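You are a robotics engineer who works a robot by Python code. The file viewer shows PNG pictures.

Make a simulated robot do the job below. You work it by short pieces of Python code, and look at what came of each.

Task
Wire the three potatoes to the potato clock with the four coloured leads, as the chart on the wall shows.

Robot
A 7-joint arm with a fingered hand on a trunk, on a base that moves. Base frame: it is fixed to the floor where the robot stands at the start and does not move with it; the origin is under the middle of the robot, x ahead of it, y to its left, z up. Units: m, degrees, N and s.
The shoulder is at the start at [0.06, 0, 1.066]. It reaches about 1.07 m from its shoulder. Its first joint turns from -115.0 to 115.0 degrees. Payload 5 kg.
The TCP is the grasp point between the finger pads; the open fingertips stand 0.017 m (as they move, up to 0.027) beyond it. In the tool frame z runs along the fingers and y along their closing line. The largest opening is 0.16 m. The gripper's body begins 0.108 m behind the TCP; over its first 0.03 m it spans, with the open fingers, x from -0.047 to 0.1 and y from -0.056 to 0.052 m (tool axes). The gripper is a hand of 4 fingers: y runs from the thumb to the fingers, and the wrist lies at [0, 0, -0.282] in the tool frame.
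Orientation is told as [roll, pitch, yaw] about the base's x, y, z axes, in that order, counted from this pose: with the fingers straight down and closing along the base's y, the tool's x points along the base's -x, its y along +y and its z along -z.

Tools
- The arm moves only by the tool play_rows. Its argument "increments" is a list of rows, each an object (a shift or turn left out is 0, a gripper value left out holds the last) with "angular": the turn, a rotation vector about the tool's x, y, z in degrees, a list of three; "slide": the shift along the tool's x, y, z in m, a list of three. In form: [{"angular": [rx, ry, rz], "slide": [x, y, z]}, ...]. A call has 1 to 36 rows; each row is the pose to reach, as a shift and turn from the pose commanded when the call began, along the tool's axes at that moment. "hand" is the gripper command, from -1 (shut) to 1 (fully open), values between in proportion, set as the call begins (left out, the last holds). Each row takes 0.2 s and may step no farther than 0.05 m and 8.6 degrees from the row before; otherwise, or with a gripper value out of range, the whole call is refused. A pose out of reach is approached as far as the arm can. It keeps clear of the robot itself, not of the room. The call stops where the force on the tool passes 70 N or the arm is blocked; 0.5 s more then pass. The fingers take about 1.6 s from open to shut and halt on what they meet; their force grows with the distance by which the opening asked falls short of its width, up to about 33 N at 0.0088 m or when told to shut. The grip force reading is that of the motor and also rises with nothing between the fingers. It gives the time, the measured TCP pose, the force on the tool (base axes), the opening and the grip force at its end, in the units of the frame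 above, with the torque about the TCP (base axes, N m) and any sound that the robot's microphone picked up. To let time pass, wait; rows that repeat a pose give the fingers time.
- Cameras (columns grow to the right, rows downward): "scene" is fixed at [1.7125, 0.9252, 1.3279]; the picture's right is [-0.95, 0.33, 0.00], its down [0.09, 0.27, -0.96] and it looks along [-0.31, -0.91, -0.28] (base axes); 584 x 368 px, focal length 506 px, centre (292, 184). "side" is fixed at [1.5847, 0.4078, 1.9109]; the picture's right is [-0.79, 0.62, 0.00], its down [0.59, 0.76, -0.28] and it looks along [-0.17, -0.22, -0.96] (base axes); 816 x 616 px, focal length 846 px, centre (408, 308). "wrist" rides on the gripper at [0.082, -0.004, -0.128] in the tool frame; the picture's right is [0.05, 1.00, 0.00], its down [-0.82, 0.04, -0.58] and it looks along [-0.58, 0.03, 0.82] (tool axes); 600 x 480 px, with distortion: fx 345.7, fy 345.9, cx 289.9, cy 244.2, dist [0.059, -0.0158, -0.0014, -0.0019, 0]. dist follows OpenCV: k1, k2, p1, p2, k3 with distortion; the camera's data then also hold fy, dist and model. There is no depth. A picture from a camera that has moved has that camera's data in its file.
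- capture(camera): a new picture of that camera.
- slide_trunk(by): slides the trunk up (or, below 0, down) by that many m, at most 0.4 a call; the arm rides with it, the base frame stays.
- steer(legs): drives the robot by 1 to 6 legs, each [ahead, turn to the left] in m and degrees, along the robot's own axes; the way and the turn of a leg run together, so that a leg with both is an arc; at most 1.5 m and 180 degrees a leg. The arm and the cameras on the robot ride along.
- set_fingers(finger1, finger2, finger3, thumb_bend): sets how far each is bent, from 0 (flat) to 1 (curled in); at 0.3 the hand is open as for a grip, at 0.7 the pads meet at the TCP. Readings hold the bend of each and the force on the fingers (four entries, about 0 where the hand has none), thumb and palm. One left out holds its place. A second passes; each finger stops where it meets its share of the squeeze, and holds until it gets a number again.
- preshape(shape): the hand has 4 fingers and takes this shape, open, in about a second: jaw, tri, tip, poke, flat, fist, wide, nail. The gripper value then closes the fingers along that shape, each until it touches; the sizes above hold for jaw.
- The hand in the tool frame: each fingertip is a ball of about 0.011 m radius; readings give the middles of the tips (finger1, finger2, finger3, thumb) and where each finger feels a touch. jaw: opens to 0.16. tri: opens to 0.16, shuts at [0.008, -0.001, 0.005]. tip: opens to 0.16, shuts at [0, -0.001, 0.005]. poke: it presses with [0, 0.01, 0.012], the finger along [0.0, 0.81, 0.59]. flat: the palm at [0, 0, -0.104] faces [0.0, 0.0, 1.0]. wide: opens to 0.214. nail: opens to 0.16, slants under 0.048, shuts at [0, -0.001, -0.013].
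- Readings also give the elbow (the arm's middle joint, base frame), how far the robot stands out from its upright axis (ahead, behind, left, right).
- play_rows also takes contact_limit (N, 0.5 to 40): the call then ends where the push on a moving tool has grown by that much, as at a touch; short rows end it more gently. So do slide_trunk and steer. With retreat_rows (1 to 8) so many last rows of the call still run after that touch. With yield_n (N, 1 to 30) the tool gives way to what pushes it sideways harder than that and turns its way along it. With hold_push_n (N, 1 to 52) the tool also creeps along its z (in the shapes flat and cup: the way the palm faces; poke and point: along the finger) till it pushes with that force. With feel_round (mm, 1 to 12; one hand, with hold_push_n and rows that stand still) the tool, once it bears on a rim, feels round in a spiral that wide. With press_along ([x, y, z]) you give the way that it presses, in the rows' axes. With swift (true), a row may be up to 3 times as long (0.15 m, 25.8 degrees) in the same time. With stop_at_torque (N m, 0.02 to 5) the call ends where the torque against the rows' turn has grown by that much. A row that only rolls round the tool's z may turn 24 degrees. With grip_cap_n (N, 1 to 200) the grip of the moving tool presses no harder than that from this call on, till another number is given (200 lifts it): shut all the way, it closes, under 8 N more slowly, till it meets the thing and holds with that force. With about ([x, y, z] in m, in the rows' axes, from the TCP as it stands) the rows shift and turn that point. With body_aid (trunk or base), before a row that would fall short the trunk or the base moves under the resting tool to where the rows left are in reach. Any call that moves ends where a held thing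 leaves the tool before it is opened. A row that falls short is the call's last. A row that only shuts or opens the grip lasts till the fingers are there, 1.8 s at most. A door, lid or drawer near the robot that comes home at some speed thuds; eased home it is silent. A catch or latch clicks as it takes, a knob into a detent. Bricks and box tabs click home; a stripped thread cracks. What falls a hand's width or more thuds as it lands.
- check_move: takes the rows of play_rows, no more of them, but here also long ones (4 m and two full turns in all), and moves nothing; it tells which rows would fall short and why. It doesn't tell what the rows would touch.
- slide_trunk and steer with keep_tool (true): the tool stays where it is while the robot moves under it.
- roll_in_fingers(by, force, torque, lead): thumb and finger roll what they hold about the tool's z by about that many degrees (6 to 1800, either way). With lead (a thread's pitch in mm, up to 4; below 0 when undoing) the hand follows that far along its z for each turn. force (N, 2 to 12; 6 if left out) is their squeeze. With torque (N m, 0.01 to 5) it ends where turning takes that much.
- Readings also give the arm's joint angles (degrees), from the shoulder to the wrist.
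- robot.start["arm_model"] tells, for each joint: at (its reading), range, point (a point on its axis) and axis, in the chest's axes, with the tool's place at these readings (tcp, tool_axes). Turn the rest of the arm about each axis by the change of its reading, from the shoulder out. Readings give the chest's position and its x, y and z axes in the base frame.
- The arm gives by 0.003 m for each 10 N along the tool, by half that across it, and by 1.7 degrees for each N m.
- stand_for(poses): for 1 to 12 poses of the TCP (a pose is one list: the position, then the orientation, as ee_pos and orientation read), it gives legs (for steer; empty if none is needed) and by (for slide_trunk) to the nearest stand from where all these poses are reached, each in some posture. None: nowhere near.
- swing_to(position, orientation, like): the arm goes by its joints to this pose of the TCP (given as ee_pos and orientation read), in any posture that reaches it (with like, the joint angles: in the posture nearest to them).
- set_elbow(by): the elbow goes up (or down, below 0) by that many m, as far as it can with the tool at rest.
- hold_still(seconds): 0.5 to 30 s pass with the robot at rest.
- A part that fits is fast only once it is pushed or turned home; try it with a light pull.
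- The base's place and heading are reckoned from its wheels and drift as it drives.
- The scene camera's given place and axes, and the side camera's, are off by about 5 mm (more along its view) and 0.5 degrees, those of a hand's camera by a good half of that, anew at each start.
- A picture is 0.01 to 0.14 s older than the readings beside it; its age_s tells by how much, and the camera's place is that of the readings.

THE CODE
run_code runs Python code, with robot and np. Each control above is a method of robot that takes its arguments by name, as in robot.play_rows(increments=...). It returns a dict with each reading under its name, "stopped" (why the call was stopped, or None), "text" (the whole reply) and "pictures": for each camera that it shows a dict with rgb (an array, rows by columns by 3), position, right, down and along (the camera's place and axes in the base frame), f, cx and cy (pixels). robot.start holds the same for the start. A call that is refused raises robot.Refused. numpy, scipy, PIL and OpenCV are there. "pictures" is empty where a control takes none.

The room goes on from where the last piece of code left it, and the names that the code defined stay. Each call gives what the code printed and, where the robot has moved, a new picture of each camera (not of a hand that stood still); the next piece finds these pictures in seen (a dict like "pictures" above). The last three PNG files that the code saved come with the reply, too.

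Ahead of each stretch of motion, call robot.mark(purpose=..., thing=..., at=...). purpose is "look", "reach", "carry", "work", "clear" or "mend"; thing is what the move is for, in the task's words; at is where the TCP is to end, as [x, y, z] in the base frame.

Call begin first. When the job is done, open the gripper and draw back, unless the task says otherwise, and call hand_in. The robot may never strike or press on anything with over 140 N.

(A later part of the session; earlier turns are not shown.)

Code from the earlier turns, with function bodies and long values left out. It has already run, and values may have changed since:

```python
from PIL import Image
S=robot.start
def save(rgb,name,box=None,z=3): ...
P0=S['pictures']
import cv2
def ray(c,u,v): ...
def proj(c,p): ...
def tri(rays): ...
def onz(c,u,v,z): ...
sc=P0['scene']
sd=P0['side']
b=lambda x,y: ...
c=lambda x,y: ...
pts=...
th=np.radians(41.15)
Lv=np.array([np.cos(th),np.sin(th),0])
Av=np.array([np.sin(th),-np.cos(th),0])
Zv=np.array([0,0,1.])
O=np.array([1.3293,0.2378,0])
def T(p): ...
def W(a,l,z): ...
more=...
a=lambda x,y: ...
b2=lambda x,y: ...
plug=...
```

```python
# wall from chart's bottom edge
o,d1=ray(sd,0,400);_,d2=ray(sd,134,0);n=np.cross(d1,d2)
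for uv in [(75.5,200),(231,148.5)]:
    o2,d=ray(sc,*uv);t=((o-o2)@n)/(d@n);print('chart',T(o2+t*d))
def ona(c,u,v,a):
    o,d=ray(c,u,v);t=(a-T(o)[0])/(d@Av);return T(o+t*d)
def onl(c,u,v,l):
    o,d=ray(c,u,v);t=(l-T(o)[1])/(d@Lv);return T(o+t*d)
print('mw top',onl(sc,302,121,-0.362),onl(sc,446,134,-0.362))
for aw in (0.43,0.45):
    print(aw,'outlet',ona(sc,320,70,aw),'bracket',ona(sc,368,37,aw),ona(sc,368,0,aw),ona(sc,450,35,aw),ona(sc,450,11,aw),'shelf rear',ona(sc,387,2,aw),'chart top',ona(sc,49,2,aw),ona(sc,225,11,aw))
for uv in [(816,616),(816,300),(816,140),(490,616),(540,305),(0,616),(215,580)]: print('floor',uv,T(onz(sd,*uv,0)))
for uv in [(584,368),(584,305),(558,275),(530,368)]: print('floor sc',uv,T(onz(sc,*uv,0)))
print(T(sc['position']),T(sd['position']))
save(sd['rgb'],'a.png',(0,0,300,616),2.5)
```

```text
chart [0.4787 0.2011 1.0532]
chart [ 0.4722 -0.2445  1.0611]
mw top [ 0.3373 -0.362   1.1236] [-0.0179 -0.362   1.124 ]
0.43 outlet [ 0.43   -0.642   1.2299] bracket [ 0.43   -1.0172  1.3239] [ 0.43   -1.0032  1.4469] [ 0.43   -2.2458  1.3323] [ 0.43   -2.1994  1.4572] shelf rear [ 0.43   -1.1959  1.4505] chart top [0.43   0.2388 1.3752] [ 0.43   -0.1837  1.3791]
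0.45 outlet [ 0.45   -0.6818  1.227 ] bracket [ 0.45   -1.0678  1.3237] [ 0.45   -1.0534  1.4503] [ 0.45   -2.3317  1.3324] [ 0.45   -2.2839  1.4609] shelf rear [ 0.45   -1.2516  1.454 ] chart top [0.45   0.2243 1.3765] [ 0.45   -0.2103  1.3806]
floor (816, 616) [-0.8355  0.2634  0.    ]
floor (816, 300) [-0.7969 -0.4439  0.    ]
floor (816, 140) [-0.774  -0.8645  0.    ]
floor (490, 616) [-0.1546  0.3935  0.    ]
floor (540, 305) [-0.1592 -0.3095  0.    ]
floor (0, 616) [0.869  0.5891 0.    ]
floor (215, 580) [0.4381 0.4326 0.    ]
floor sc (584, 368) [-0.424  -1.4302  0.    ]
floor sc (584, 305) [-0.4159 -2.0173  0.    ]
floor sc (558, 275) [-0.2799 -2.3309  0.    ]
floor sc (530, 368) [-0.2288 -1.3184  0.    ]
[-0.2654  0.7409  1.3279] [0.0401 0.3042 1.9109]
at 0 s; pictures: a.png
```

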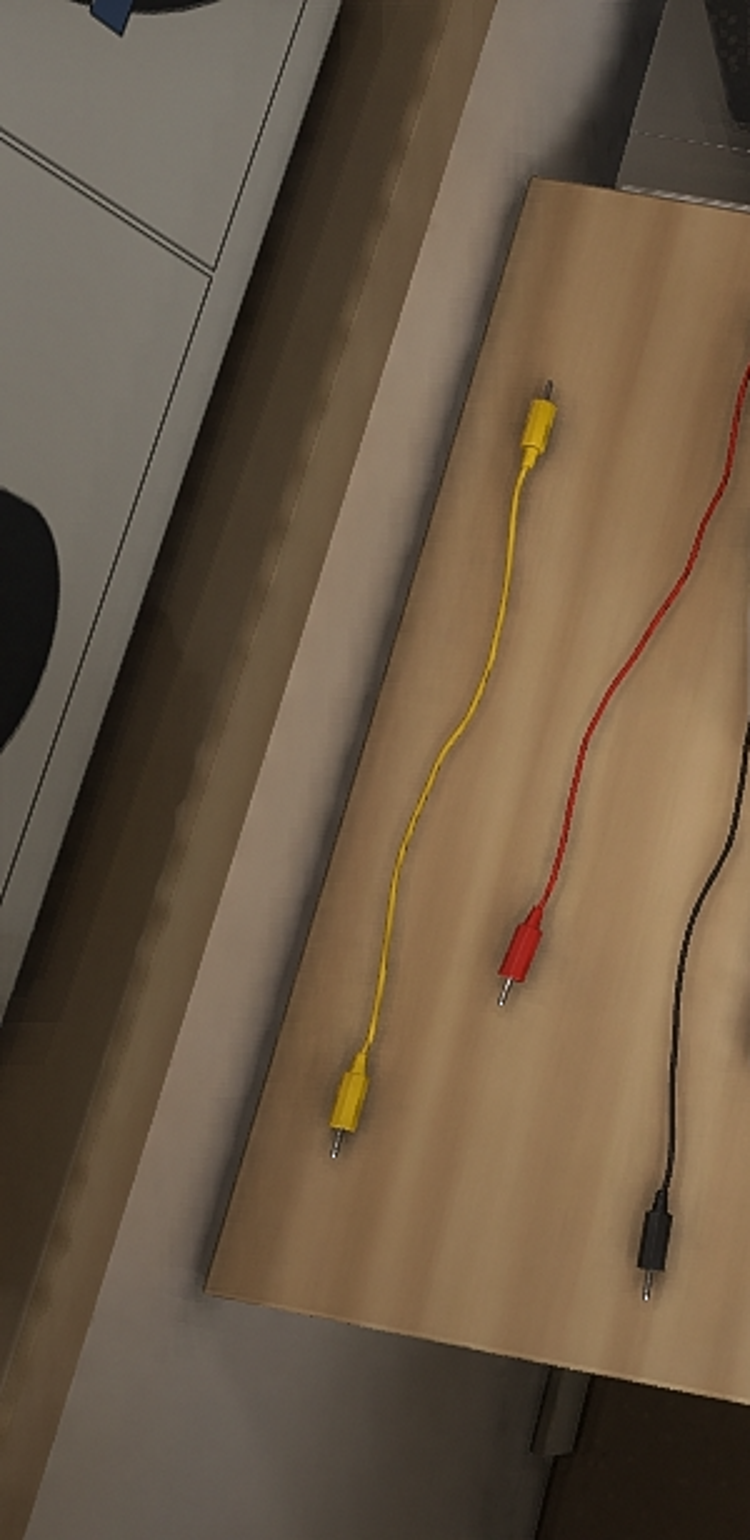

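```python
from scipy.spatial.transform import Rotation as Rot
from scipy.optimize import least_squares
AM=S['arm_model'];q0=np.array(AM['at']);ax=np.array(AM['axis']);ax/=np.linalg.norm(ax,axis=1)[:,None];pt=np.array(AM['point']);rng=np.array(AM['range'])
R0=np.diag([-1.,1,-1])
def rv(v): return Rot.from_rotvec(v).as_matrix()
def fk(q,full=False):
    R=np.eye(3);t=np.zeros(3);P=[];A=[]
    for i in range(7):
        P.append(R@pt[i]+t);A.append(R@ax[i])
        Ri=rv(ax[i]*np.radians(q[i]-q0[i]));t=R@(pt[i]-Ri@pt[i])+t;R=R@Ri
    p=R@np.array(AM['tcp'])+t;Rt=R@R0
    return (p,Rt,np.array(P),np.array(A)) if full else (p,Rt)
def ik(p,R,q,it=60,pull=0.05):
    q=np.array(q,float)
    for k in range(it):
        pp,RR,P,A=fk(q,True)
        e=np.r_[p-pp,0.3*Rot.from_matrix(R@RR.T).as_rotvec()]
        J=np.r_[np.cross(A,pp-P).T,0.3*A.T]
        Ji=J.T@np.linalg.inv(J@J.T+1e-4*np.eye(6))
        dq=Ji@e
        if k<it-10:
            g=np.zeros(7);g[2]=-np.radians(q[2])*pull
            dq+=(np.eye(7)-Ji@J)@g
        m=np.abs(dq).max()
        if m>0.3:dq*=0.3/m
        q=np.clip(q+np.degrees(dq),rng[:,0],rng[:,1])
    pp,RR=fk(q)
    return q,np.linalg.norm(p-pp)+0.3*np.linalg.norm(Rot.from_matrix(R@RR.T).as_rotvec())
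# orientations in table frame (a,l,z). opt +1: camera on the pin side
def Rpick(phi,t,opt=1):
    p=np.array([np.cos(np.radians(phi)),np.sin(np.radians(phi)),0]);t=np.radians(t);Z=np.array([0,0,1.])
    z=np.sin(t)*p-np.cos(t)*Z;x=opt*(np.cos(t)*p+np.sin(t)*Z)
    return np.c_[x,np.cross(z,x),z]
def Rins(psi,t,opt=1):
    h=np.array([np.cos(np.radians(psi)),np.sin(np.radians(psi)),0]);t=np.radians(t);Z=np.array([0,0,1.])
    z=np.cos(t)*h-np.sin(t)*Z;x=opt*(-np.sin(t)*h-np.cos(t)*Z)
    return np.c_[x,np.cross(z,x),z]
tt=40
poses={'kL':((.215,.272,.931),Rpick(90,tt)),'yR':((.369,-.112,.931),Rpick(-90,tt)),'rL':((.309,.154,.931),Rpick(90,tt)),'rR':((.265,-.192,.931),Rpick(-90,tt)),'bR':((-.029,-.208,.931),Rpick(-90,tt)),'bL':((-.02,.14,.931),Rpick(90,tt)),
'Cu1':((.064,.145,1.02),Rins(0,tt)),'Zn2':((.064,.022,1.02),Rins(0,tt)),'Zn3':((.064,-.146,1.02),Rins(0,tt)),'plus':((.158,.068,1.02),Rins(-80,tt)),'minus':((.158,-.068,1.02),Rins(80,tt))}
for st in [(-0.43,0.06,1.2),(-0.43,0.06,1.1)]:
    print(st)
    for k,(p,R) in poses.items():
        out=[]
        pc=np.array(p)-st
        for seed in ([0,30,0,90,-30,80,-130],[0,30,0,90,30,-80,130],[0,30,0,90,-30,80,50],[0,30,0,90,30,-80,-50],[0,30,0,90,120,80,-130],[0,30,0,90,-120,-80,130]):
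            q,e=ik(pc,R,seed)
            if e<0.002 and not any(np.abs(q-o).max()<15 for o in out): out.append(q)
        print(k,[np.round(o).astype(int).tolist() for o in out])
```

```text
(-0.43, 0.06, 1.2)
kL [[-4, 48, -1, 94, 40, 61, -55], [-11, 48, -11, 94, -99, -66, 156], [13, 50, 22, 94, 22, 50, -39], [39, 71, 64, 94, 164, -47, -148]]
yR [[1, 69, 4, 50, 157, -83, 45], [7, 70, 19, 50, 145, -89, 51]]
rL [[6, 60, -2, 69, 24, 78, -55], [1, 60, -12, 69, -102, -83, 168], [16, 60, 15, 69, 11, 72, -45]]
rR [[5, 53, -2, 82, -67, 62, -168], [8, 54, 2, 82, 143, -64, 48], [-18, 61, -38, 82, -24, 49, 172], [-23, 65, -48, 82, -164, -49, 9]]
bR [[8, 29, -7, 138, -97, 41, -122], [13, 29, -2, 138, 104, -44, 80], [-39, 49, -58, 138, -1, 7, 172], [-40, 50, -59, 138, -164, -8, -17]]
bL [[15, 30, -1, 136, 45, 54, -85], [3, 30, -14, 136, -99, -60, 122], [33, 31, 18, 136, 38, 45, -75]]
Cu1 []
Zn2 []
Zn3 [[36, 16, -7, 147, -46, -47, -56]]
plus [[-34, 38, -13, 105, -68, 73, 25], [-21, 37, 4, 105, 148, -81, -106]]
minus [[39, 43, 5, 92, 17, 89, 107], [25, 44, -13, 92, -97, -98, -24], [37, 43, 3, 92, -109, -90, -22]]
(-0.43, 0.06, 1.1)
kL [[-5, 38, -3, 94, 33, 68, -48], [-9, 38, -7, 94, -106, -70, 169], [8, 39, 15, 94, 23, 61, -39], [43, 67, 75, 94, 164, -58, -137]]
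yR [[0, 61, 2, 50, 162, -89, 41], [-6, 62, -13, 50, -54, 85, 166]]
rL [[5, 51, -3, 69, 20, 86, -52], [14, 52, 12, 69, 10, 81, -44], [42, 80, 82, 69, 164, -84, -137]]
rR [[7, 44, 1, 82, 151, -70, 41], [-25, 56, -51, 82, -164, -57, 7]]
bR [[11, 13, -3, 138, -81, 48, -149], [12, 13, -3, 138, 124, -48, 56], [-51, 35, -74, 138, -20, 22, 172], [-54, 43, -79, 138, -164, -22, -20]]
bL [[13, 14, -3, 136, 32, 65, -72], [9, 14, -8, 136, -112, -66, 143]]
Cu1 []
Zn2 []
Zn3 [[36, -2, -7, 144, -75, -37, -28]]
plus [[-31, 28, -8, 103, -72, 85, 13], [-22, 27, 3, 103, 155, -89, -113], [-15, 28, 11, 103, -82, 92, 15]]
minus [[29, 35, -8, 90, 15, 104, 103], [28, 35, -9, 90, -99, -105, -11]]
at 0 s; pictures: none, as the robot has not moved
```

```python
robot.mark(purpose='reach',thing='plug of the first lead',at=[0.5325,-0.1194,1.0605])
r=robot.preshape(shape='tip');print(r['text'])
```

```text
clock: 0.9
ee_pos: [0.5325, -0.1193, 1.0605]
orientation: [0.0, 0.0, 0.0]
wrist_force: [0.6, 0.4, 0.3]
moment: [0.02, 0.03, 0.03]
gripper_width: 0.1601
grasp_force: 0.1
shape: tip
bend: [0.03, 0.3, 0.03, 0.25]
finger forces: [0.0, 0.0, 0.1, 0.1, 0.0, 0.1]
fingertips: [[0.0298, 0.122, -0.0117], [-0.0001, 0.0904, 0.0067], [-0.0298, 0.122, -0.0119], [-0.0005, -0.0935, 0.0036]]
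joint angles: [15.4, 9.7, 1.6, 100.5, -24.0, 82.7, -127.6]
elbow: [0.1597, -0.0251, 1.4394]
trunk travel left (down, up): [-0.675, 0.315]
robot x, y, heading: [0.003, 0.002, 0.1]
stands out: [0.598, 0.302, 0.345, 0.345]
chest position: [0.0011, -0.0005, 1.0659]
chest axes: [[1.0, 0.0, -0.0001], [0.0, 1.0, 0.0], [0.0001, 0.0, 1.0]]
at 1 s; pictures: scene, wrist, side
```

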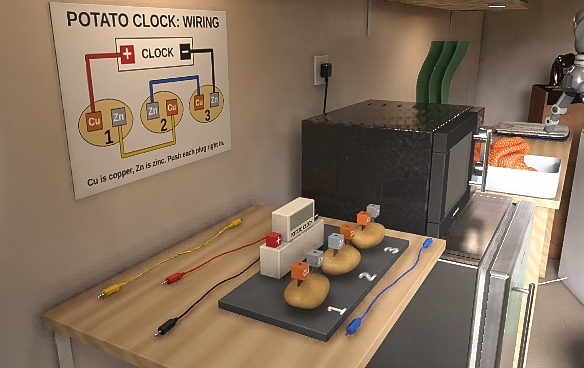

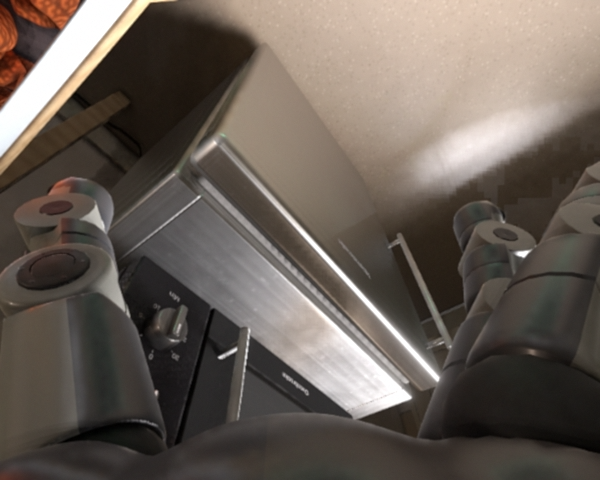

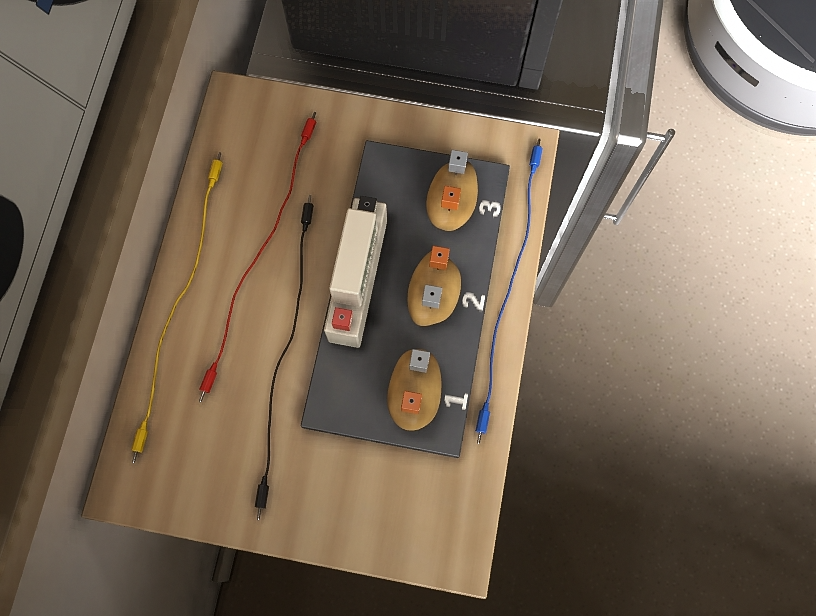

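```python
from scipy.spatial.transform import Slerp
def Rz(d): return rv(np.array([0,0,np.radians(d)]))
def chest(st,p,R):
    Rb=Rz(st[3]);return Rb.T@(np.array(p)-np.array(st[:3])),Rb.T@R
def simpath(q,st,way,n=14):
    out=[];p,R=fk(q)
    for name,(p2,R2) in way:
        p2,R2=chest(st,p2,R2);w=Rot.from_matrix(R2@R.T).as_rotvec();worst=0;qs=[q]
        for s in np.linspace(0,1,n+1)[1:]:
            q,e=ik(p+(p2-p)*s,rv(w*s)@R,q,it=12,pull=0.03);worst=max(worst,e);qs.append(q)
        qs=np.array(qs)
        print(' ',name,np.round(q).astype(int),'err %.3f'%worst,'turn %.0f'%np.degrees(np.linalg.norm(w)),'maxstep %.0f'%np.abs(np.diff(qs,axis=0)).max(),'min|j6| %.0f'%np.abs(qs[:,5]).min())
        p,R=p2,R2
    return q
tt=35
for st in [(-0.6,0.0,1.07,0),(-0.6,0.0,1.2,0),(-0.62,-0.2,1.1,10),(-0.55,0.2,1.1,-10),(-0.6,0.0,1.35,0)]:
    print(st)
    q=simpath(q0,st,[('bR',((-.029,-.208,.931),Rpick(-90,tt))),('Cu3',((.064,-.1,1.022),Rins(20,tt))),('bL',((-.03,.09,.931),Rpick(75,tt,-1))),('Zn2',((.064,.022,1.022),Rins(-12,tt,-1)))])
for st in [(-0.42,0.2,1.15,0),(-0.42,0.2,1.25,0),(-0.40,0.28,1.15,-20)]:
    print(st)
    q=simpath(q0,st,[('yR',((.369,-.112,.931),Rpick(-90,tt))),('Zn1',((.064,.098,1.022),Rins(45,tt))),('SL',((.04,.28,.931),Rpick(90,tt))),('Cu2',((.064,-.025,1.022),Rins(20,tt))),
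    ('rR',((.265,-.192,.931),Rpick(-90,tt))),('Cu1',((.064,.145,1.022),Rins(-70,tt))),('rL',((.309,.154,.931),Rpick(90,tt))),('plus',((.158,.068,1.022),Rins(-90,tt))),
    ('kL',((.215,.272,.931),Rpick(90,tt))),('Zn3',((.064,-.146,1.022),Rins(30,tt))),('kR',((.25,-.076,.931),Rpick(-90,tt,-1))),('minus',((.158,-.068,1.022),Rins(80,tt,-1)))])
```

```text
(-0.6, 0.0, 1.07, 0)
  bR [   8   25    3  108  -64   63 -171] err 0.000 turn 95 maxstep 5 min|j6| 63
  Cu3 [  88   36   76  123   32    6 -172] err 0.005 turn 109 maxstep 9 min|j6| 6
  bL [  63   42   70  116  -20   44 -172] err 0.000 turn 58 maxstep 4 min|j6| 6
  Zn2 [  48   16   64  130 -124   39 -159] err 0.013 turn 122 maxstep 13 min|j6| 39
(-0.6, 0.0, 1.2, 0)
  bR [   4   39   -1  110  -68   50 -153] err 0.000 turn 95 maxstep 5 min|j6| 50
  Cu3 [  80   55   66  126   11  -11 -159] err 0.000 turn 109 maxstep 8 min|j6| 3
  bL [  53   53   55  117  -22   29 -172] err 0.000 turn 58 maxstep 3 min|j6| 1
  Zn2 [  -9   25    2  133 -157   42 -116] err 0.000 turn 122 maxstep 23 min|j6| 15
(-0.62, -0.2, 1.1, 10)
  bR [  -1   32    5  102  -62   75 -161] err 0.000 turn 86 maxstep 3 min|j6| 75
  Cu3 [  70   34   72  127   41  -20 -152] err 0.000 turn 109 maxstep 17 min|j6| 4
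  bL [  32   35   45  111    8   30 -172] err 0.000 turn 58 maxstep 4 min|j6| 1
  Zn2 [ -25   22   -2  115 -103   40 -156] err 0.000 turn 122 maxstep 12 min|j6| 30
(-0.55, 0.2, 1.1, -10)
  bR [  25   29   10  108  -72   49 -172] err 0.015 turn 104 maxstep 6 min|j6| 49
  Cu3 [  93   55   77  111  -16   27 -158] err 0.029 turn 109 maxstep 12 min|j6| 27
  bL [  79   72   87  113  -63   72 -172] err 0.007 turn 58 maxstep 5 min|j6| 27
  Zn2 [  82   29   80  137 -149   30 -158] err 0.100 turn 122 maxstep 21 min|j6| 19
(-0.6, 0.0, 1.35, 0)
  bR [  -2   59   -9  103  -70   37 -136] err 0.000 turn 95 maxstep 5 min|j6| 37
  Cu3 [  62   62   40  120  -30  -29 -113] err 0.000 turn 109 maxstep 6 min|j6| 0
  bL [  55   80   55  111  -69   28 -144] err 0.000 turn 58 maxstep 6 min|j6| 3
  Zn2 [  -2   50    9  127 -164   64 -117] err 0.077 turn 122 maxstep 11 min|j6| 20
(-0.42, 0.2, 1.15, 0)
  yR [  22   67   26   48  -88   86 -172] err 0.114 turn 95 maxstep 10 min|j6| 83
  Zn1 [ 112   65   85  135  -30   33 -165] err 0.085 turn 98 maxstep 9 min|j6| 33
  SL [ 43  28  35 129  19  45 -48] err 0.009 turn 149 maxstep 10 min|j6| 19
  Cu2 [ 112   54   81  137   -4   17 -172] err 0.177 turn 132 maxstep 22 min|j6| 12
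  rR [  37   55   28   75  -88   72 -172] err 0.076 turn 109 maxstep 9 min|j6| 17
  Cu1 [  7  21  35 133 -99  86  35] err 0.000 turn 166 maxstep 19 min|j6| 52
  rL [ 38  63  42  65 -26  81 -35] err 0.000 turn 92 maxstep 8 min|j6| 58
  plus [-11  32   0 107 -83  83  23] err 0.000 turn 90 maxstep 6 min|j6| 67
  kL [ 33  46  34  96  -1  58 -33] err 0.000 turn 90 maxstep 7 min|j6| 58
  Zn3 [ 112   72   82  110  -37   51 -172] err 0.107 turn 139 maxstep 20 min|j6| 29
  kR [  16   45    8   87  145  -64 -139] err 0.112 turn 121 maxstep 24 min|j6| 1
  minus [  76  104  117   68  164 -133 -118] err 0.083 turn 90 maxstep 12 min|j6| 62
(-0.42, 0.2, 1.25, 0)
  yR [  20   75   20   46  -83   77 -172] err 0.080 turn 95 maxstep 9 min|j6| 75
  Zn1 [ 107   70   70  134  -31   23 -172] err 0.047 turn 98 maxstep 11 min|j6| 23
  SL [ 30  40  20 127  35  36 -64] err 0.000 turn 149 maxstep 11 min|j6| 3
  Cu2 [ 112   66   67  135  -20    7 -165] err 0.057 turn 132 maxstep 11 min|j6| 1
  rR [  26   61    9   74  -74   56 -172] err 0.017 turn 109 maxstep 9 min|j6| 7
  Cu1 [-15  33  11 132 -99  74  53] err 0.000 turn 166 maxstep 22 min|j6| 33
  rL [ 37  72  40  63 -26  74 -36] err 0.000 turn 92 maxstep 9 min|j6| 44
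  plus [-19  44 -10 106 -76  71  34] err 0.000 turn 90 maxstep 6 min|j6| 55
  kL [ 37  59  39  94 -10  48 -26] err 0.000 turn 90 maxstep 6 min|j6| 46
  Zn3 [ 112   83   76  110  -47   47 -172] err 0.082 turn 139 maxstep 18 min|j6| 18
  kR [  21   56   15   85  132  -62 -129] err 0.070 turn 121 maxstep 18 min|j6| 3
  minus [  79  105  103   68  164 -120 -137] err 0.028 turn 90 maxstep 9 min|j6| 57
(-0.4, 0.28, 1.15, -20)
  yR [   7   67   27   49  -88   82 -172] err 0.124 turn 114 maxstep 9 min|j6| 82
  Zn1 [  99   73   87  129  -41   46 -166] err 0.101 turn 98 maxstep 9 min|j6| 46
  SL [ 37  30  42 129   9  48 -48] err 0.000 turn 149 maxstep 12 min|j6| 28
  Cu2 [ 106   59   80  128  -14   27 -172] err 0.000 turn 132 maxstep 16 min|j6| 21
  rR [  24   57   33   73  -92   72 -172] err 0.076 turn 109 maxstep 8 min|j6| 27
  Cu1 [   4   19   44  139 -104   83   37] err 0.000 turn 166 maxstep 19 min|j6| 50
  rL [ 24  65  45  63 -32  86 -39] err 0.000 turn 92 maxstep 8 min|j6| 57
  plus [-22  30   3 112 -87  79  25] err 0.000 turn 90 maxstep 6 min|j6| 66
  kL [ 20  46  35  97  -4  61 -38] err 0.000 turn 90 maxstep 7 min|j6| 59
  Zn3 [  99   82   88  100  -51   65 -172] err 0.012 turn 139 maxstep 23 min|j6| 36
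  kR [-45  73 -73  87  31  55 -58] err 0.000 turn 121 maxstep 23 min|j6| 1
  minus [  22   60  -18   57   -1  139 -103] err 0.000 turn 90 maxstep 7 min|j6| 55
at 1 s; pictures: none, as the robot has not moved
```

```python
wc0=pt[5].copy();dW=np.linalg.norm(wc0-np.array(AM['tcp']))
def wrap(a): return (a+180)%360-180
def ang_about(k,u,v):
    u=u-k*(u@k);v=v-k*(v@k);return np.degrees(np.arctan2(k@np.cross(u,v),u@v))
def sols(p,R,j3):
    w=p-R[:,2]*dW
    def f(x):
        q=q0.copy();q[[0,1,3]]=x;q[2]=j3;return fk(q,True)[2][5]-w
    s=least_squares(f,[-np.degrees(np.arctan2(w[1],w[0]-.06))+j3*0.6,35,100],bounds=([-112,-18,12],[112,155,147]))
    if s.cost>1e-6: return []
    q=q0.copy();q[[0,1,3]]=s.x;q[2]=j3
    _,Rt,P,A=fk(q,True)
    k1,k2,k3=A[4],A[5],A[6];D=R@Rt.T;v=D@k3;u=k3
    c12=k1@k2;al=(c12*(k2@u)-k1@v)/(c12**2-1);be=(c12*(k1@v)-k2@u)/(c12**2-1)
    cr=np.cross(k1,k2);g2=(1-al**2-be**2-2*al*be*c12)/(cr@cr)
    if g2<0:return []
    out=[]
    for sg in (1,-1):
        cc=al*k1+be*k2+sg*np.sqrt(g2)*cr
        t2=ang_about(k2,u,cc);t1=ang_about(k1,cc,v)
        Rr=(rv(k1*np.radians(t1))@rv(k2*np.radians(t2))).T@D
        t3=np.degrees(Rot.from_matrix(Rr).as_rotvec()@k3)
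        qq=q.copy();qq[4:]=wrap(q0[4:]+[t1,t2,t3]);out.append(qq)
    return sorted(out,key=lambda q:-q[5])
def show(st,L,j3s=(0,)):
    print(st)
    for n,(p,R) in L:
        pc,Rc=chest(st,p,R)
        print(' %-9s'%n,' | '.join(' '.join(str(np.round(s if i==0 else s[4:]).astype(int).tolist()) for i,s in enumerate(sols(pc,Rc,j))) for j in j3s))
L=[('Rpick A',((.265,-.192,.931),Rpick(-90,tt))),('Rpick B',((.265,-.192,.931),Rpick(-90,tt,-1))),('Lpick A',((.215,.272,.931),Rpick(90,tt))),('Lpick B',((.215,.272,.931),Rpick(90,tt,-1)))]
for o in (1,-1):
    for h in (-90,-45,-15,15,45,90): L.append(('ins%s %d'%('A' if o==1 else 'B',h),((.064,0,1.022),Rins(h,tt,o))))
show((-0.55,0,1.1,0),L,(0,-30,30))
show((-0.55,0,1.35,0),L,(0,))
show((-0.6,0,0.95,0),L,(0,))
```

```text
(-0.55, 0, 1.1, 0)
 Rpick A   [2, 65, 0, 41, -63, 90, 161] [171, -90, 34] | [-8, 67, -30, 41, -33, 86, 153] [-163, -86, 23] | [13, 67, 30, 41, -94, 100, 163] [148, -100, 44]
 Rpick B   [2, 65, 0, 41, -63, 91, -19] [171, -90, -146] | [-8, 67, -30, 41, -33, 86, -27] [-163, -86, -157] | [13, 67, 30, 41, -94, 100, -17] [148, -100, -136]
 Lpick A   [-9, 55, 0, 60, 17, 77, -29] [-120, -77, -166] | [-23, 58, -30, 60, 37, 89, -42] [-90, -89, -170] | [6, 58, 30, 60, -9, 70, -15] [-150, -70, -156]
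 Lpick B   [-9, 55, 0, 60, 17, 77, 151] [-120, -77, 14] | [-23, 58, -30, 60, 37, 89, 138] [-90, -89, 10] | [6, 58, 30, 60, -9, 70, 165] [-150, -70, 24]
 insA -90  [-23, 36, 0, 90, -81, 102, 10] [162, -102, -106] | [-44, 40, -30, 90, -61, 90, 5] [173, -90, -121] | [-1, 40, 30, 90, -103, 118, 10] [157, -118, -91]
 insA -45  [-23, 16, 0, 125, -96, 59, 24] [115, -59, -124] | [-50, 18, -30, 125, -88, 49, 25] [118, -49, -129] | [4, 18, 30, 125, -104, 68, 22] [113, -68, -120]
 insA -15  [-10, 6, 0, 139, -136, 30, 48] [60, -30, -116] | [-39, 6, -30, 139, -138, 28, 54] [56, -28, -112] | [19, 6, 30, 139, -134, 33, 44] [63, -33, -119]
 insA 15   [10, 6, 0, 139, 120, 30, 116] [-44, -30, -48] | [-19, 6, -30, 139, 117, 33, 119] [-46, -33, -44] | [39, 6, 30, 139, 124, 28, 112] [-42, -28, -54]
 insA 45   [23, 16, 0, 125, 65, 59, 124] [-84, -59, -24] | [-4, 18, -30, 125, 67, 68, 120] [-76, -68, -22] | [50, 18, 30, 125, 62, 49, 129] [-92, -49, -25]
 insA 90   [23, 36, 0, 90, 18, 102, 106] [-99, -102, -10] | [1, 40, -30, 90, 23, 118, 91] [-77, -118, -10] | [44, 40, 30, 90, 7, 90, 121] [-119, -90, -5]
 insB -90  [-23, 36, 0, 90, -81, 102, -170] [162, -102, 74] | [-44, 40, -30, 90, -61, 90, -175] [173, -90, 59] | [-1, 40, 30, 90, -103, 118, -170] [157, -118, 89]
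 insB -45  [-23, 16, 0, 125, -96, 59, -156] [115, -59, 56] | [-50, 18, -30, 125, -88, 49, -155] [118, -49, 51] | [4, 18, 30, 125, -104, 68, -158] [113, -68, 60]
 insB -15  [-10, 6, 0, 139, -136, 30, -132] [60, -30, 64] | [-39, 6, -30, 139, -138, 28, -126] [56, -28, 68] | [19, 6, 30, 139, -134, 33, -136] [63, -33, 61]
 insB 15   [10, 6, 0, 139, 120, 30, -64] [-44, -30, 132] | [-19, 6, -30, 139, 117, 33, -61] [-46, -33, 136] | [39, 6, 30, 139, 124, 28, -68] [-42, -28, 126]
 insB 45   [23, 16, 0, 125, 65, 59, -56] [-84, -59, 156] | [-4, 18, -30, 125, 67, 68, -60] [-76, -68, 158] | [50, 18, 30, 125, 62, 49, -51] [-92, -49, 155]
 insB 90   [23, 36, 0, 90, 18, 102, -74] [-99, -102, 170] | [1, 40, -30, 90, 23, 118, -89] [-77, -118, 170] | [44, 40, 30, 90, 7, 90, -59] [-119, -90, 175]
(-0.55, 0, 1.35, 0)
 Rpick A   [2, 91, 0, 25, -61, 80, 171] [164, -80, 37]
 Rpick B   [2, 91, 0, 25, -61, 80, -9] [164, -80, -143]
 Lpick A   [-9, 79, 0, 51, 28, 63, -37] [-118, -63, 177]
 Lpick B   [-9, 79, 0, 51, 28, 63, 143] [-118, -63, -3]
 insA -90  [-23, 62, 0, 86, -77, 84, 35] [151, -84, -96]
 insA -45  [-23, 50, 0, 121, -122, 61, 63] [90, -61, -84]
 insA -15  [-10, 48, 0, 134, -174, 67, 73] [43, -67, -70]
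 insA 15   [10, 48, 0, 134, 137, 67, 70] [-6, -67, -73]
 insA 45   [23, 50, 0, 121, 90, 61, 84] [-57, -61, -63]
 insA 90   [23, 62, 0, 86, 29, 84, 96] [-103, -84, -35]
 insB -90  [-23, 62, 0, 86, -77, 84, -145] [151, -84, 84]
 insB -45  [-23, 50, 0, 121, -122, 61, -117] [90, -61, 96]
 insB -15  [-10, 48, 0, 134, -174, 67, -107] [43, -67, 110]
 insB 15   [10, 48, 0, 134, 137, 67, -110] [-6, -67, 107]
 insB 45   [23, 50, 0, 121, 90, 61, -96] [-58, -61, 117]
 insB 90   [23, 62, 0, 86, 29, 84, -84] [-103, -84, 145]
(-0.6, 0, 0.95, 0)
 Rpick A   
 Rpick B   
 Lpick A   
 Lpick B   
 insA -90  [-21, 35, 0, 69, -92, 121, -18] [171, -121, -114]
 insA -45  [-20, 9, 0, 108, -82, 65, -7] [133, -65, -151]
 insA -15  [-9, -3, 0, 121, -73, 25, -17] [119, -25, 176]
 insA 15   [9, -3, 0, 121, 61, 24, -176] [-107, -24, 17]
 insA 45   [20, 9, 0, 108, 47, 65, 151] [-98, -65, 7]
 insA 90   [21, 35, 0, 69, 9, 121, 114] [-88, -121, 18]
 insB -90  [-21, 35, 0, 69, -92, 121, 162] [171, -121, 66]
 insB -45  [-20, 9, 0, 108, -82, 65, 173] [133, -65, 29]
 insB -15  [-9, -3, 0, 121, -73, 25, 163] [119, -24, -4]
 insB 15   [9, -3, 0, 121, 61, 24, 4] [-107, -24, -163]
 insB 45   [20, 9, 0, 108, 47, 65, -29] [-98, -65, -173]
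 insB 90   [21, 35, 0, 69, 9, 121, -66] [-88, -121, -162]
at 1 s; pictures: none, as the robot has not moved
```

```python
L=[('bR A',((-.029,-.208,.931),Rpick(-90,tt))),('Cu3 A15',((.064,-.1,1.022),Rins(15,tt))),('bL B',((-.03,.09,.931),Rpick(75,tt,-1))),('Zn2 B',((.064,.022,1.022),Rins(-12,tt,-1)))]
show((-0.58,0.11,1.27,20),L,(0,-25,25))
L=[('yR A',((.369,-.112,.931),Rpick(-90,tt))),('yL B',((.369,.2375,.931),Rpick(90,tt,-1))),('Zn1 A45',((.064,.098,1.022),Rins(45,tt))),('Zn1 A-60',((.064,.098,1.022),Rins(-60,tt))),('Zn1 B-70',((.064,.098,1.022),Rins(-70,tt,-1))),('SL A',((.04,.28,.931),Rpick(90,tt))),('Cu2 A20',((.064,-.025,1.022),Rins(20,tt))),
    ('rR A',((.265,-.192,.931),Rpick(-90,tt))),('rR B',((.265,-.192,.931),Rpick(-90,tt,-1))),('Cu1 A',((.064,.145,1.022),Rins(-70,tt))),('rL A',((.309,.154,.931),Rpick(90,tt))),('plus A',((.158,.068,1.022),Rins(-90,tt))),
    ('kL A',((.215,.272,.931),Rpick(90,tt))),('Zn3 A',((.064,-.146,1.022),Rins(30,tt))),('kR B',((.25,-.076,.931),Rpick(-90,tt,-1))),('minus B',((.158,-.068,1.022),Rins(80,tt,-1)))]
show((-0.42,0.168,1.2,20),L,(0,-25,25))
def drive(st,legs):
    a,l,h=st
    for d,t in legs:
        for i in range(100):
            h+=t/200;a+=d/100*np.cos(np.radians(h));l+=d/100*np.sin(np.radians(h));h+=t/200
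        print(round(a,3),round(l,3),round(h,1))
drive((*T([0.003,0.002,0])[:2],48.95),[(0.08,42),(1.04,0),(0.2,-71)])
```

```text
(-0.58, 0.11, 1.27, 20)
 bR A      [40, 49, 0, 105, -81, 41, -147] [120, -41, 54] | [19, 52, -25, 105, -49, 25, -161] [144, -25, 31] | [60, 52, 25, 105, -102, 59, -148] [109, -59, 64]
 Cu3 A15   [59, 41, 0, 117, 97, 52, 101] [-56, -52, -51] | [37, 45, -25, 117, 96, 68, 103] [-46, -68, -39] | [80, 45, 25, 117, 98, 35, 98] [-64, -35, -64]
 bL B      [44, 46, 0, 111, 42, 51, 110] [-111, -51, -43] | [22, 50, -25, 111, 54, 68, 96] [-89, -68, -47] | [65, 50, 25, 111, 20, 38, 132] [-141, -38, -28]
 Zn2 B     [29, 35, 0, 134, 169, 52, -104] [17, -52, 103] | [6, 39, -25, 134, 161, 52, -84] [8, -52, 124] | [53, 39, 25, 134, 177, 54, -125] [25, -54, 83]
(-0.42, 0.168, 1.2, 20)
 yR A      [31, 69, 0, 47, -60, 74, 167] [161, -74, 28] | [21, 71, -25, 47, -32, 69, 159] [-174, -69, 17] | [41, 71, 25, 47, -87, 83, 170] [140, -83, 38]
 yL B      [29, 68, 0, 49, 11, 86, 132] [-118, -86, 2] | [19, 70, -25, 49, 31, 96, 121] [-92, -96, -1] | [39, 70, 25, 49, -11, 81, 143] [-145, -81, 9]
 Zn1 A45   [64, 24, 0, 136, 59, 67, 96] [-84, -67, -47] | [41, 26, -25, 136, 60, 79, 90] [-75, -79, -45] | [87, 26, 25, 136, 56, 56, 103] [-94, -56, -47]
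 Zn1 A-60  [1, 21, 0, 142, -105, 63, 52] [109, -63, -94] | [-23, 23, -25, 142, -98, 52, 54] [109, -52, -98] | [24, 23, 25, 142, -112, 74, 48] [109, -74, -91]
 Zn1 B-70  [0, 24, 0, 135, -95, 68, -133] [122, -68, 84] | [-23, 26, -25, 135, -84, 56, -134] [125, -56, 76] | [23, 26, 25, 135, -104, 80, -135] [121, -80, 90]
 SL A      [30, 30, 0, 128, 42, 50, -72] [-111, -50, 135] | [7, 33, -25, 128, 50, 63, -83] [-96, -63, 131] | [52, 33, 25, 128, 29, 40, -56] [-130, -40, 145]
 Cu2 A20   [74, 23, 0, 137, 75, 61, 98] [-73, -61, -49] | [51, 25, -25, 137, 75, 73, 95] [-65, -73, -45] | [98, 25, 25, 137, 74, 49, 102] [-80, -49, -52]
 rR A      [39, 55, 0, 75, -62, 55, 178] [147, -55, 28] | [24, 58, -25, 75, -32, 47, 166] [173, -47, 10] | [54, 58, 25, 75, -88, 69, -177] [130, -69, 40]
 rR B      [39, 55, 0, 75, -62, 55, -2] [147, -55, -152] | [24, 58, -25, 75, -32, 47, -14] [173, -47, -170] | [54, 58, 25, 75, -88, 69, 3] [130, -69, -140]
 Cu1 A     [-6, 26, 0, 132, -89, 71, 44] [130, -71, -96] | [-29, 28, -25, 132, -78, 60, 43] [134, -59, -105] | [16, 28, 25, 132, -100, 83, 44] [128, -83, -89]
 rL A      [36, 61, 0, 65, 12, 83, -57] [-120, -83, 171] | [23, 63, -25, 65, 29, 94, -70] [-95, -94, 166] | [49, 63, 25, 65, -9, 77, -44] [-146, -77, 180]
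 plus A    [8, 38, 0, 106, -83, 81, 29] [144, -81, -105] | [-12, 41, -25, 106, -64, 69, 24] [153, -69, -118] | [28, 41, 25, 106, -100, 96, 28] [138, -96, -93]
 kL A      [28, 46, 0, 95, 27, 63, -57] [-118, -63, 158] | [9, 49, -25, 95, 40, 77, -70] [-96, -77, 153] | [46, 49, 25, 95, 8, 54, -39] [-143, -54, 170]
 Zn3 A     [83, 36, 0, 111, 46, 74, 107] [-92, -74, -32] | [63, 38, -25, 111, 51, 89, 97] [-77, -89, -30] | [104, 38, 25, 111, 38, 61, 119] [-109, -61, -29]
 kR B      [30, 50, 0, 86, -64, 57, 10] [147, -57, -140] | [13, 53, -25, 86, -36, 48, -3] [169, -48, -158] | [46, 53, 25, 86, -88, 71, 14] [131, -71, -127]
 minus B   [65, 56, 0, 70, 5, 113, -86] [-101, -113, 168] | [51, 59, -25, 70, 13, 127, -102] [-76, -127, 169] | [79, 59, 25, 70, -8, 103, -71] [-123, -103, 174]
-0.668 -1.08 90.9
-0.686 -0.041 90.9
-0.579 0.114 19.9
at 1 s; pictures: none, as the robot has not moved
```

```python
robot.mark(purpose='reach',thing='blue lead',at=list(W(-0.04,0.18,1.26)))
r=robot.slide_trunk(by=0.2);print(r['stopped'],r['ee_pos'])
r=robot.steer(legs=[[0.08,42],[1.04,0],[0.2,-71]]);print(r['text'])
print(T(r['ee_pos']),T([*r['robot x, y, heading'][:2],0]))
```

```text
None [0.5328, -0.1171, 1.2606]
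clock: 14.3
ee_pos: [1.4334, 0.3533, 1.2602]
orientation: [0.0, -0.1, -30.4]
wrist_force: [0.3, -0.1, 0.7]
moment: [-0.01, -0.01, 0.0]
gripper_width: 0.1601
grasp_force: 0.0
shape: tip
bend: [0.01, 0.3, 0.01, 0.3]
finger forces: [0.0, 0.0, 0.0, 0.1, 0.0, 0.1]
fingertips: [[0.0297, 0.1247, -0.0154], [-0.0001, 0.0896, 0.0066], [-0.0297, 0.1254, -0.015], [-0.0005, -0.0935, 0.0036]]
joint angles: [15.5, 9.7, 1.6, 100.3, -24.1, 83.0, -127.7]
elbow: [1.156, 0.6203, 1.6409]
trunk travel left (down, up): [-0.873, 0.117]
robot x, y, heading: [1.0331, 0.7233, -30.5]
stands out: [0.598, 0.302, 0.345, 0.345]
chest position: [1.0319, 0.7226, 1.264]
chest axes: [[0.8638, -0.5038, -0.0001], [0.5038, 0.8638, -0.0002], [0.0002, 0.0001, 1.0]]
[-0.0185  0.1544  1.2602] [-0.5605  0.0964  0.    ]
at 14 s; pictures: scene, wrist, side
```

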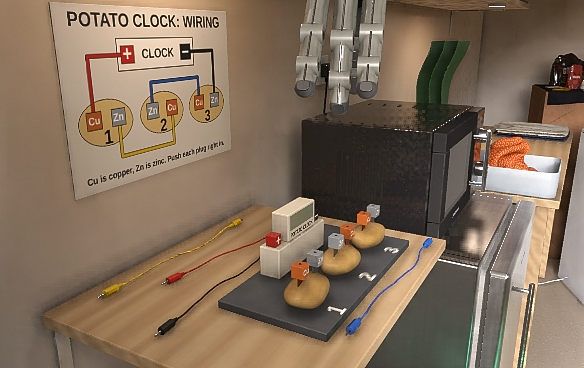

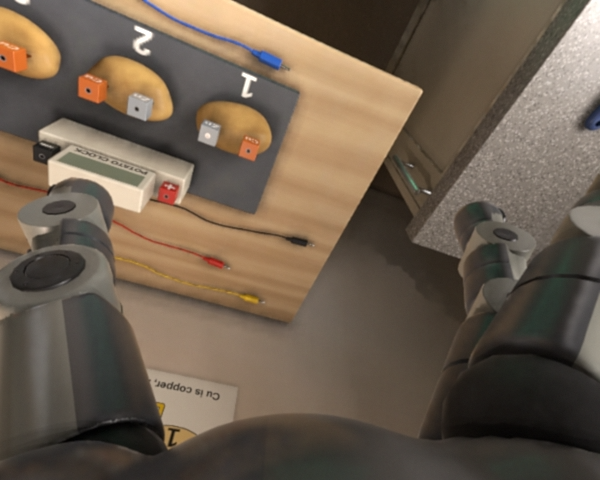

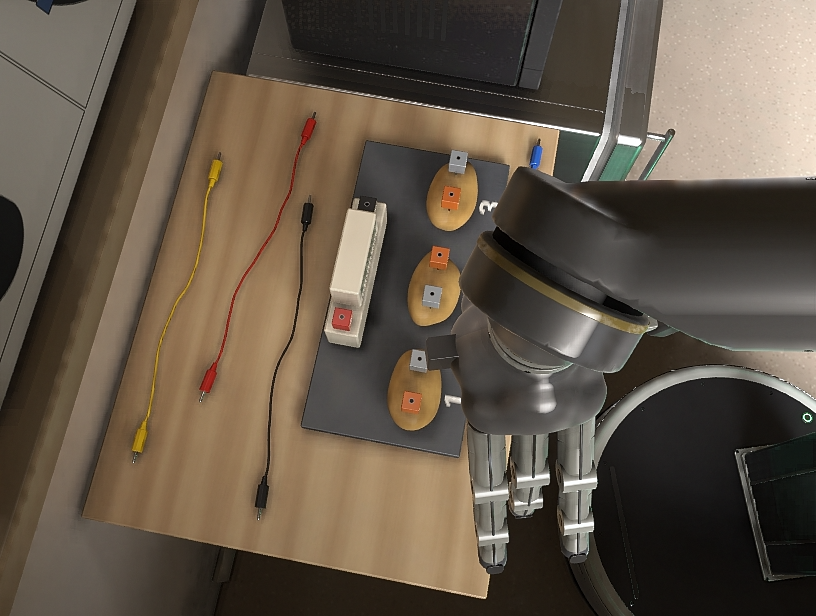

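```python
from PIL import ImageDraw
TM=np.c_[Av,Lv,Zv]   # table axes in base
def camT(c):
    d=dict(c);d['position']=T(c['position'])
    for k in('right','down','along'): d[k]=TM.T@np.array(c[k])
    return d
def poseT(r):
    return T(r['ee_pos']),TM.T@Rot.from_euler('xyz',r['orientation'],degrees=True).as_matrix()@R0
last=r
W1=camT(seen['wrist']);SC=camT(sc);SD=camT(sd)
X={k:T(tri([ray(sc,*pts[k][0]),ray(sd,*pts[k][1])])[0]) for k in ['Cu1','Zn1','Zn2','Cu2','Cu3','Zn3','plus']}
X['minus']=np.array([0.158,-0.068,1.008])
def montage(items,name,half=12,z=12,cols=4):
    n=len(items);rows=(n+cols-1)//cols;s=2*half*z
    M=Image.new('RGB',(min(n,cols)*s,rows*s))
    for i,(rgb,uv,lab) in enumerate(items):
        x0=int(round(uv[0]))-half;y0=int(round(uv[1]))-half
        im=Image.fromarray(np.asarray(rgb).astype('uint8')).crop((x0,y0,x0+2*half,y0+2*half)).resize((s,s),Image.BICUBIC)
        d=ImageDraw.Draw(im);x=(uv[0]-x0)*z;y=(uv[1]-y0)*z
        for a_,b_ in((-30,-8),(8,30)):
            d.line([x+a_,y,x+b_,y],fill=(0,255,0));d.line([x,y+a_,x,y+b_],fill=(0,255,0))
        d.text((3,3),lab+' %.1f %.1f'%tuple(uv),fill=(255,255,0));M.paste(im,((i%cols)*s,(i//cols)*s))
    M.save(name)
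def blob(rgb,uv,rad=2.5,search=2):
    # darkest spot near uv; coordinates with pixel edges at integers
    g=np.asarray(rgb).astype(float).max(2)
    gb=cv2.GaussianBlur(g,(0,0),max(0.5,rad*0.3))
    x,y=int(uv[0]),int(uv[1]);sub=gb[max(0,y-search):y+search+1,max(0,x-search):x+search+1]
    j,i=np.unravel_index(sub.argmin(),sub.shape);cx,cy=max(0,x-search)+i+.5,max(0,y-search)+j+.5
    yy,xx=np.mgrid[0:g.shape[0],0:g.shape[1]]+.5
    for it in range(4):
        d=np.hypot(xx-cx,yy-cy);m=d<rad;hi=np.percentile(g[(d<rad+1)],60);lo=g[m].min()
        w=np.clip(lo+0.7*(hi-lo)-g[m],0,None)
        if w.sum()<=0:break
        cx,cy=(w*xx[m]).sum()/w.sum(),(w*yy[m]).sum()/w.sum()
    return np.array([cx,cy])
for k in X: print(k,proj(W1,X[k]))
save(W1['rgb'],'a.png',(0,0,330,230),4)
save(seen['side']['rgb'],'b.png',(400,280,680,616),4)
save(seen['scene']['rgb'],'c.png',(270,0,420,130),7)
for z in(0.86,0.9,0.92): print(z,onz(W1,411,241,z),onz(W1,598,5,z))
```

```text
Cu1 [254.9929 162.852 ]
Zn1 [214.8342 147.6723]
Zn2 [144.4549 121.5628]
Cu2 [ 96.5529 103.5052]
Cu3 [11.3736 70.9558]
Zn3 [-46.9037  49.3065]
plus [172.1607 207.9429]
minus [ 50.3299 168.7867]
0.86 [0.1644 0.4697 0.86  ] [-0.2176  0.4835  0.86  ]
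0.9 [0.1447 0.4437 0.9   ] [-0.2083  0.4564  0.9   ]
0.92 [0.1349 0.4306 0.92  ] [-0.2037  0.4428  0.92  ]
at 14 s; pictures: a.png, b.png, c.png
```

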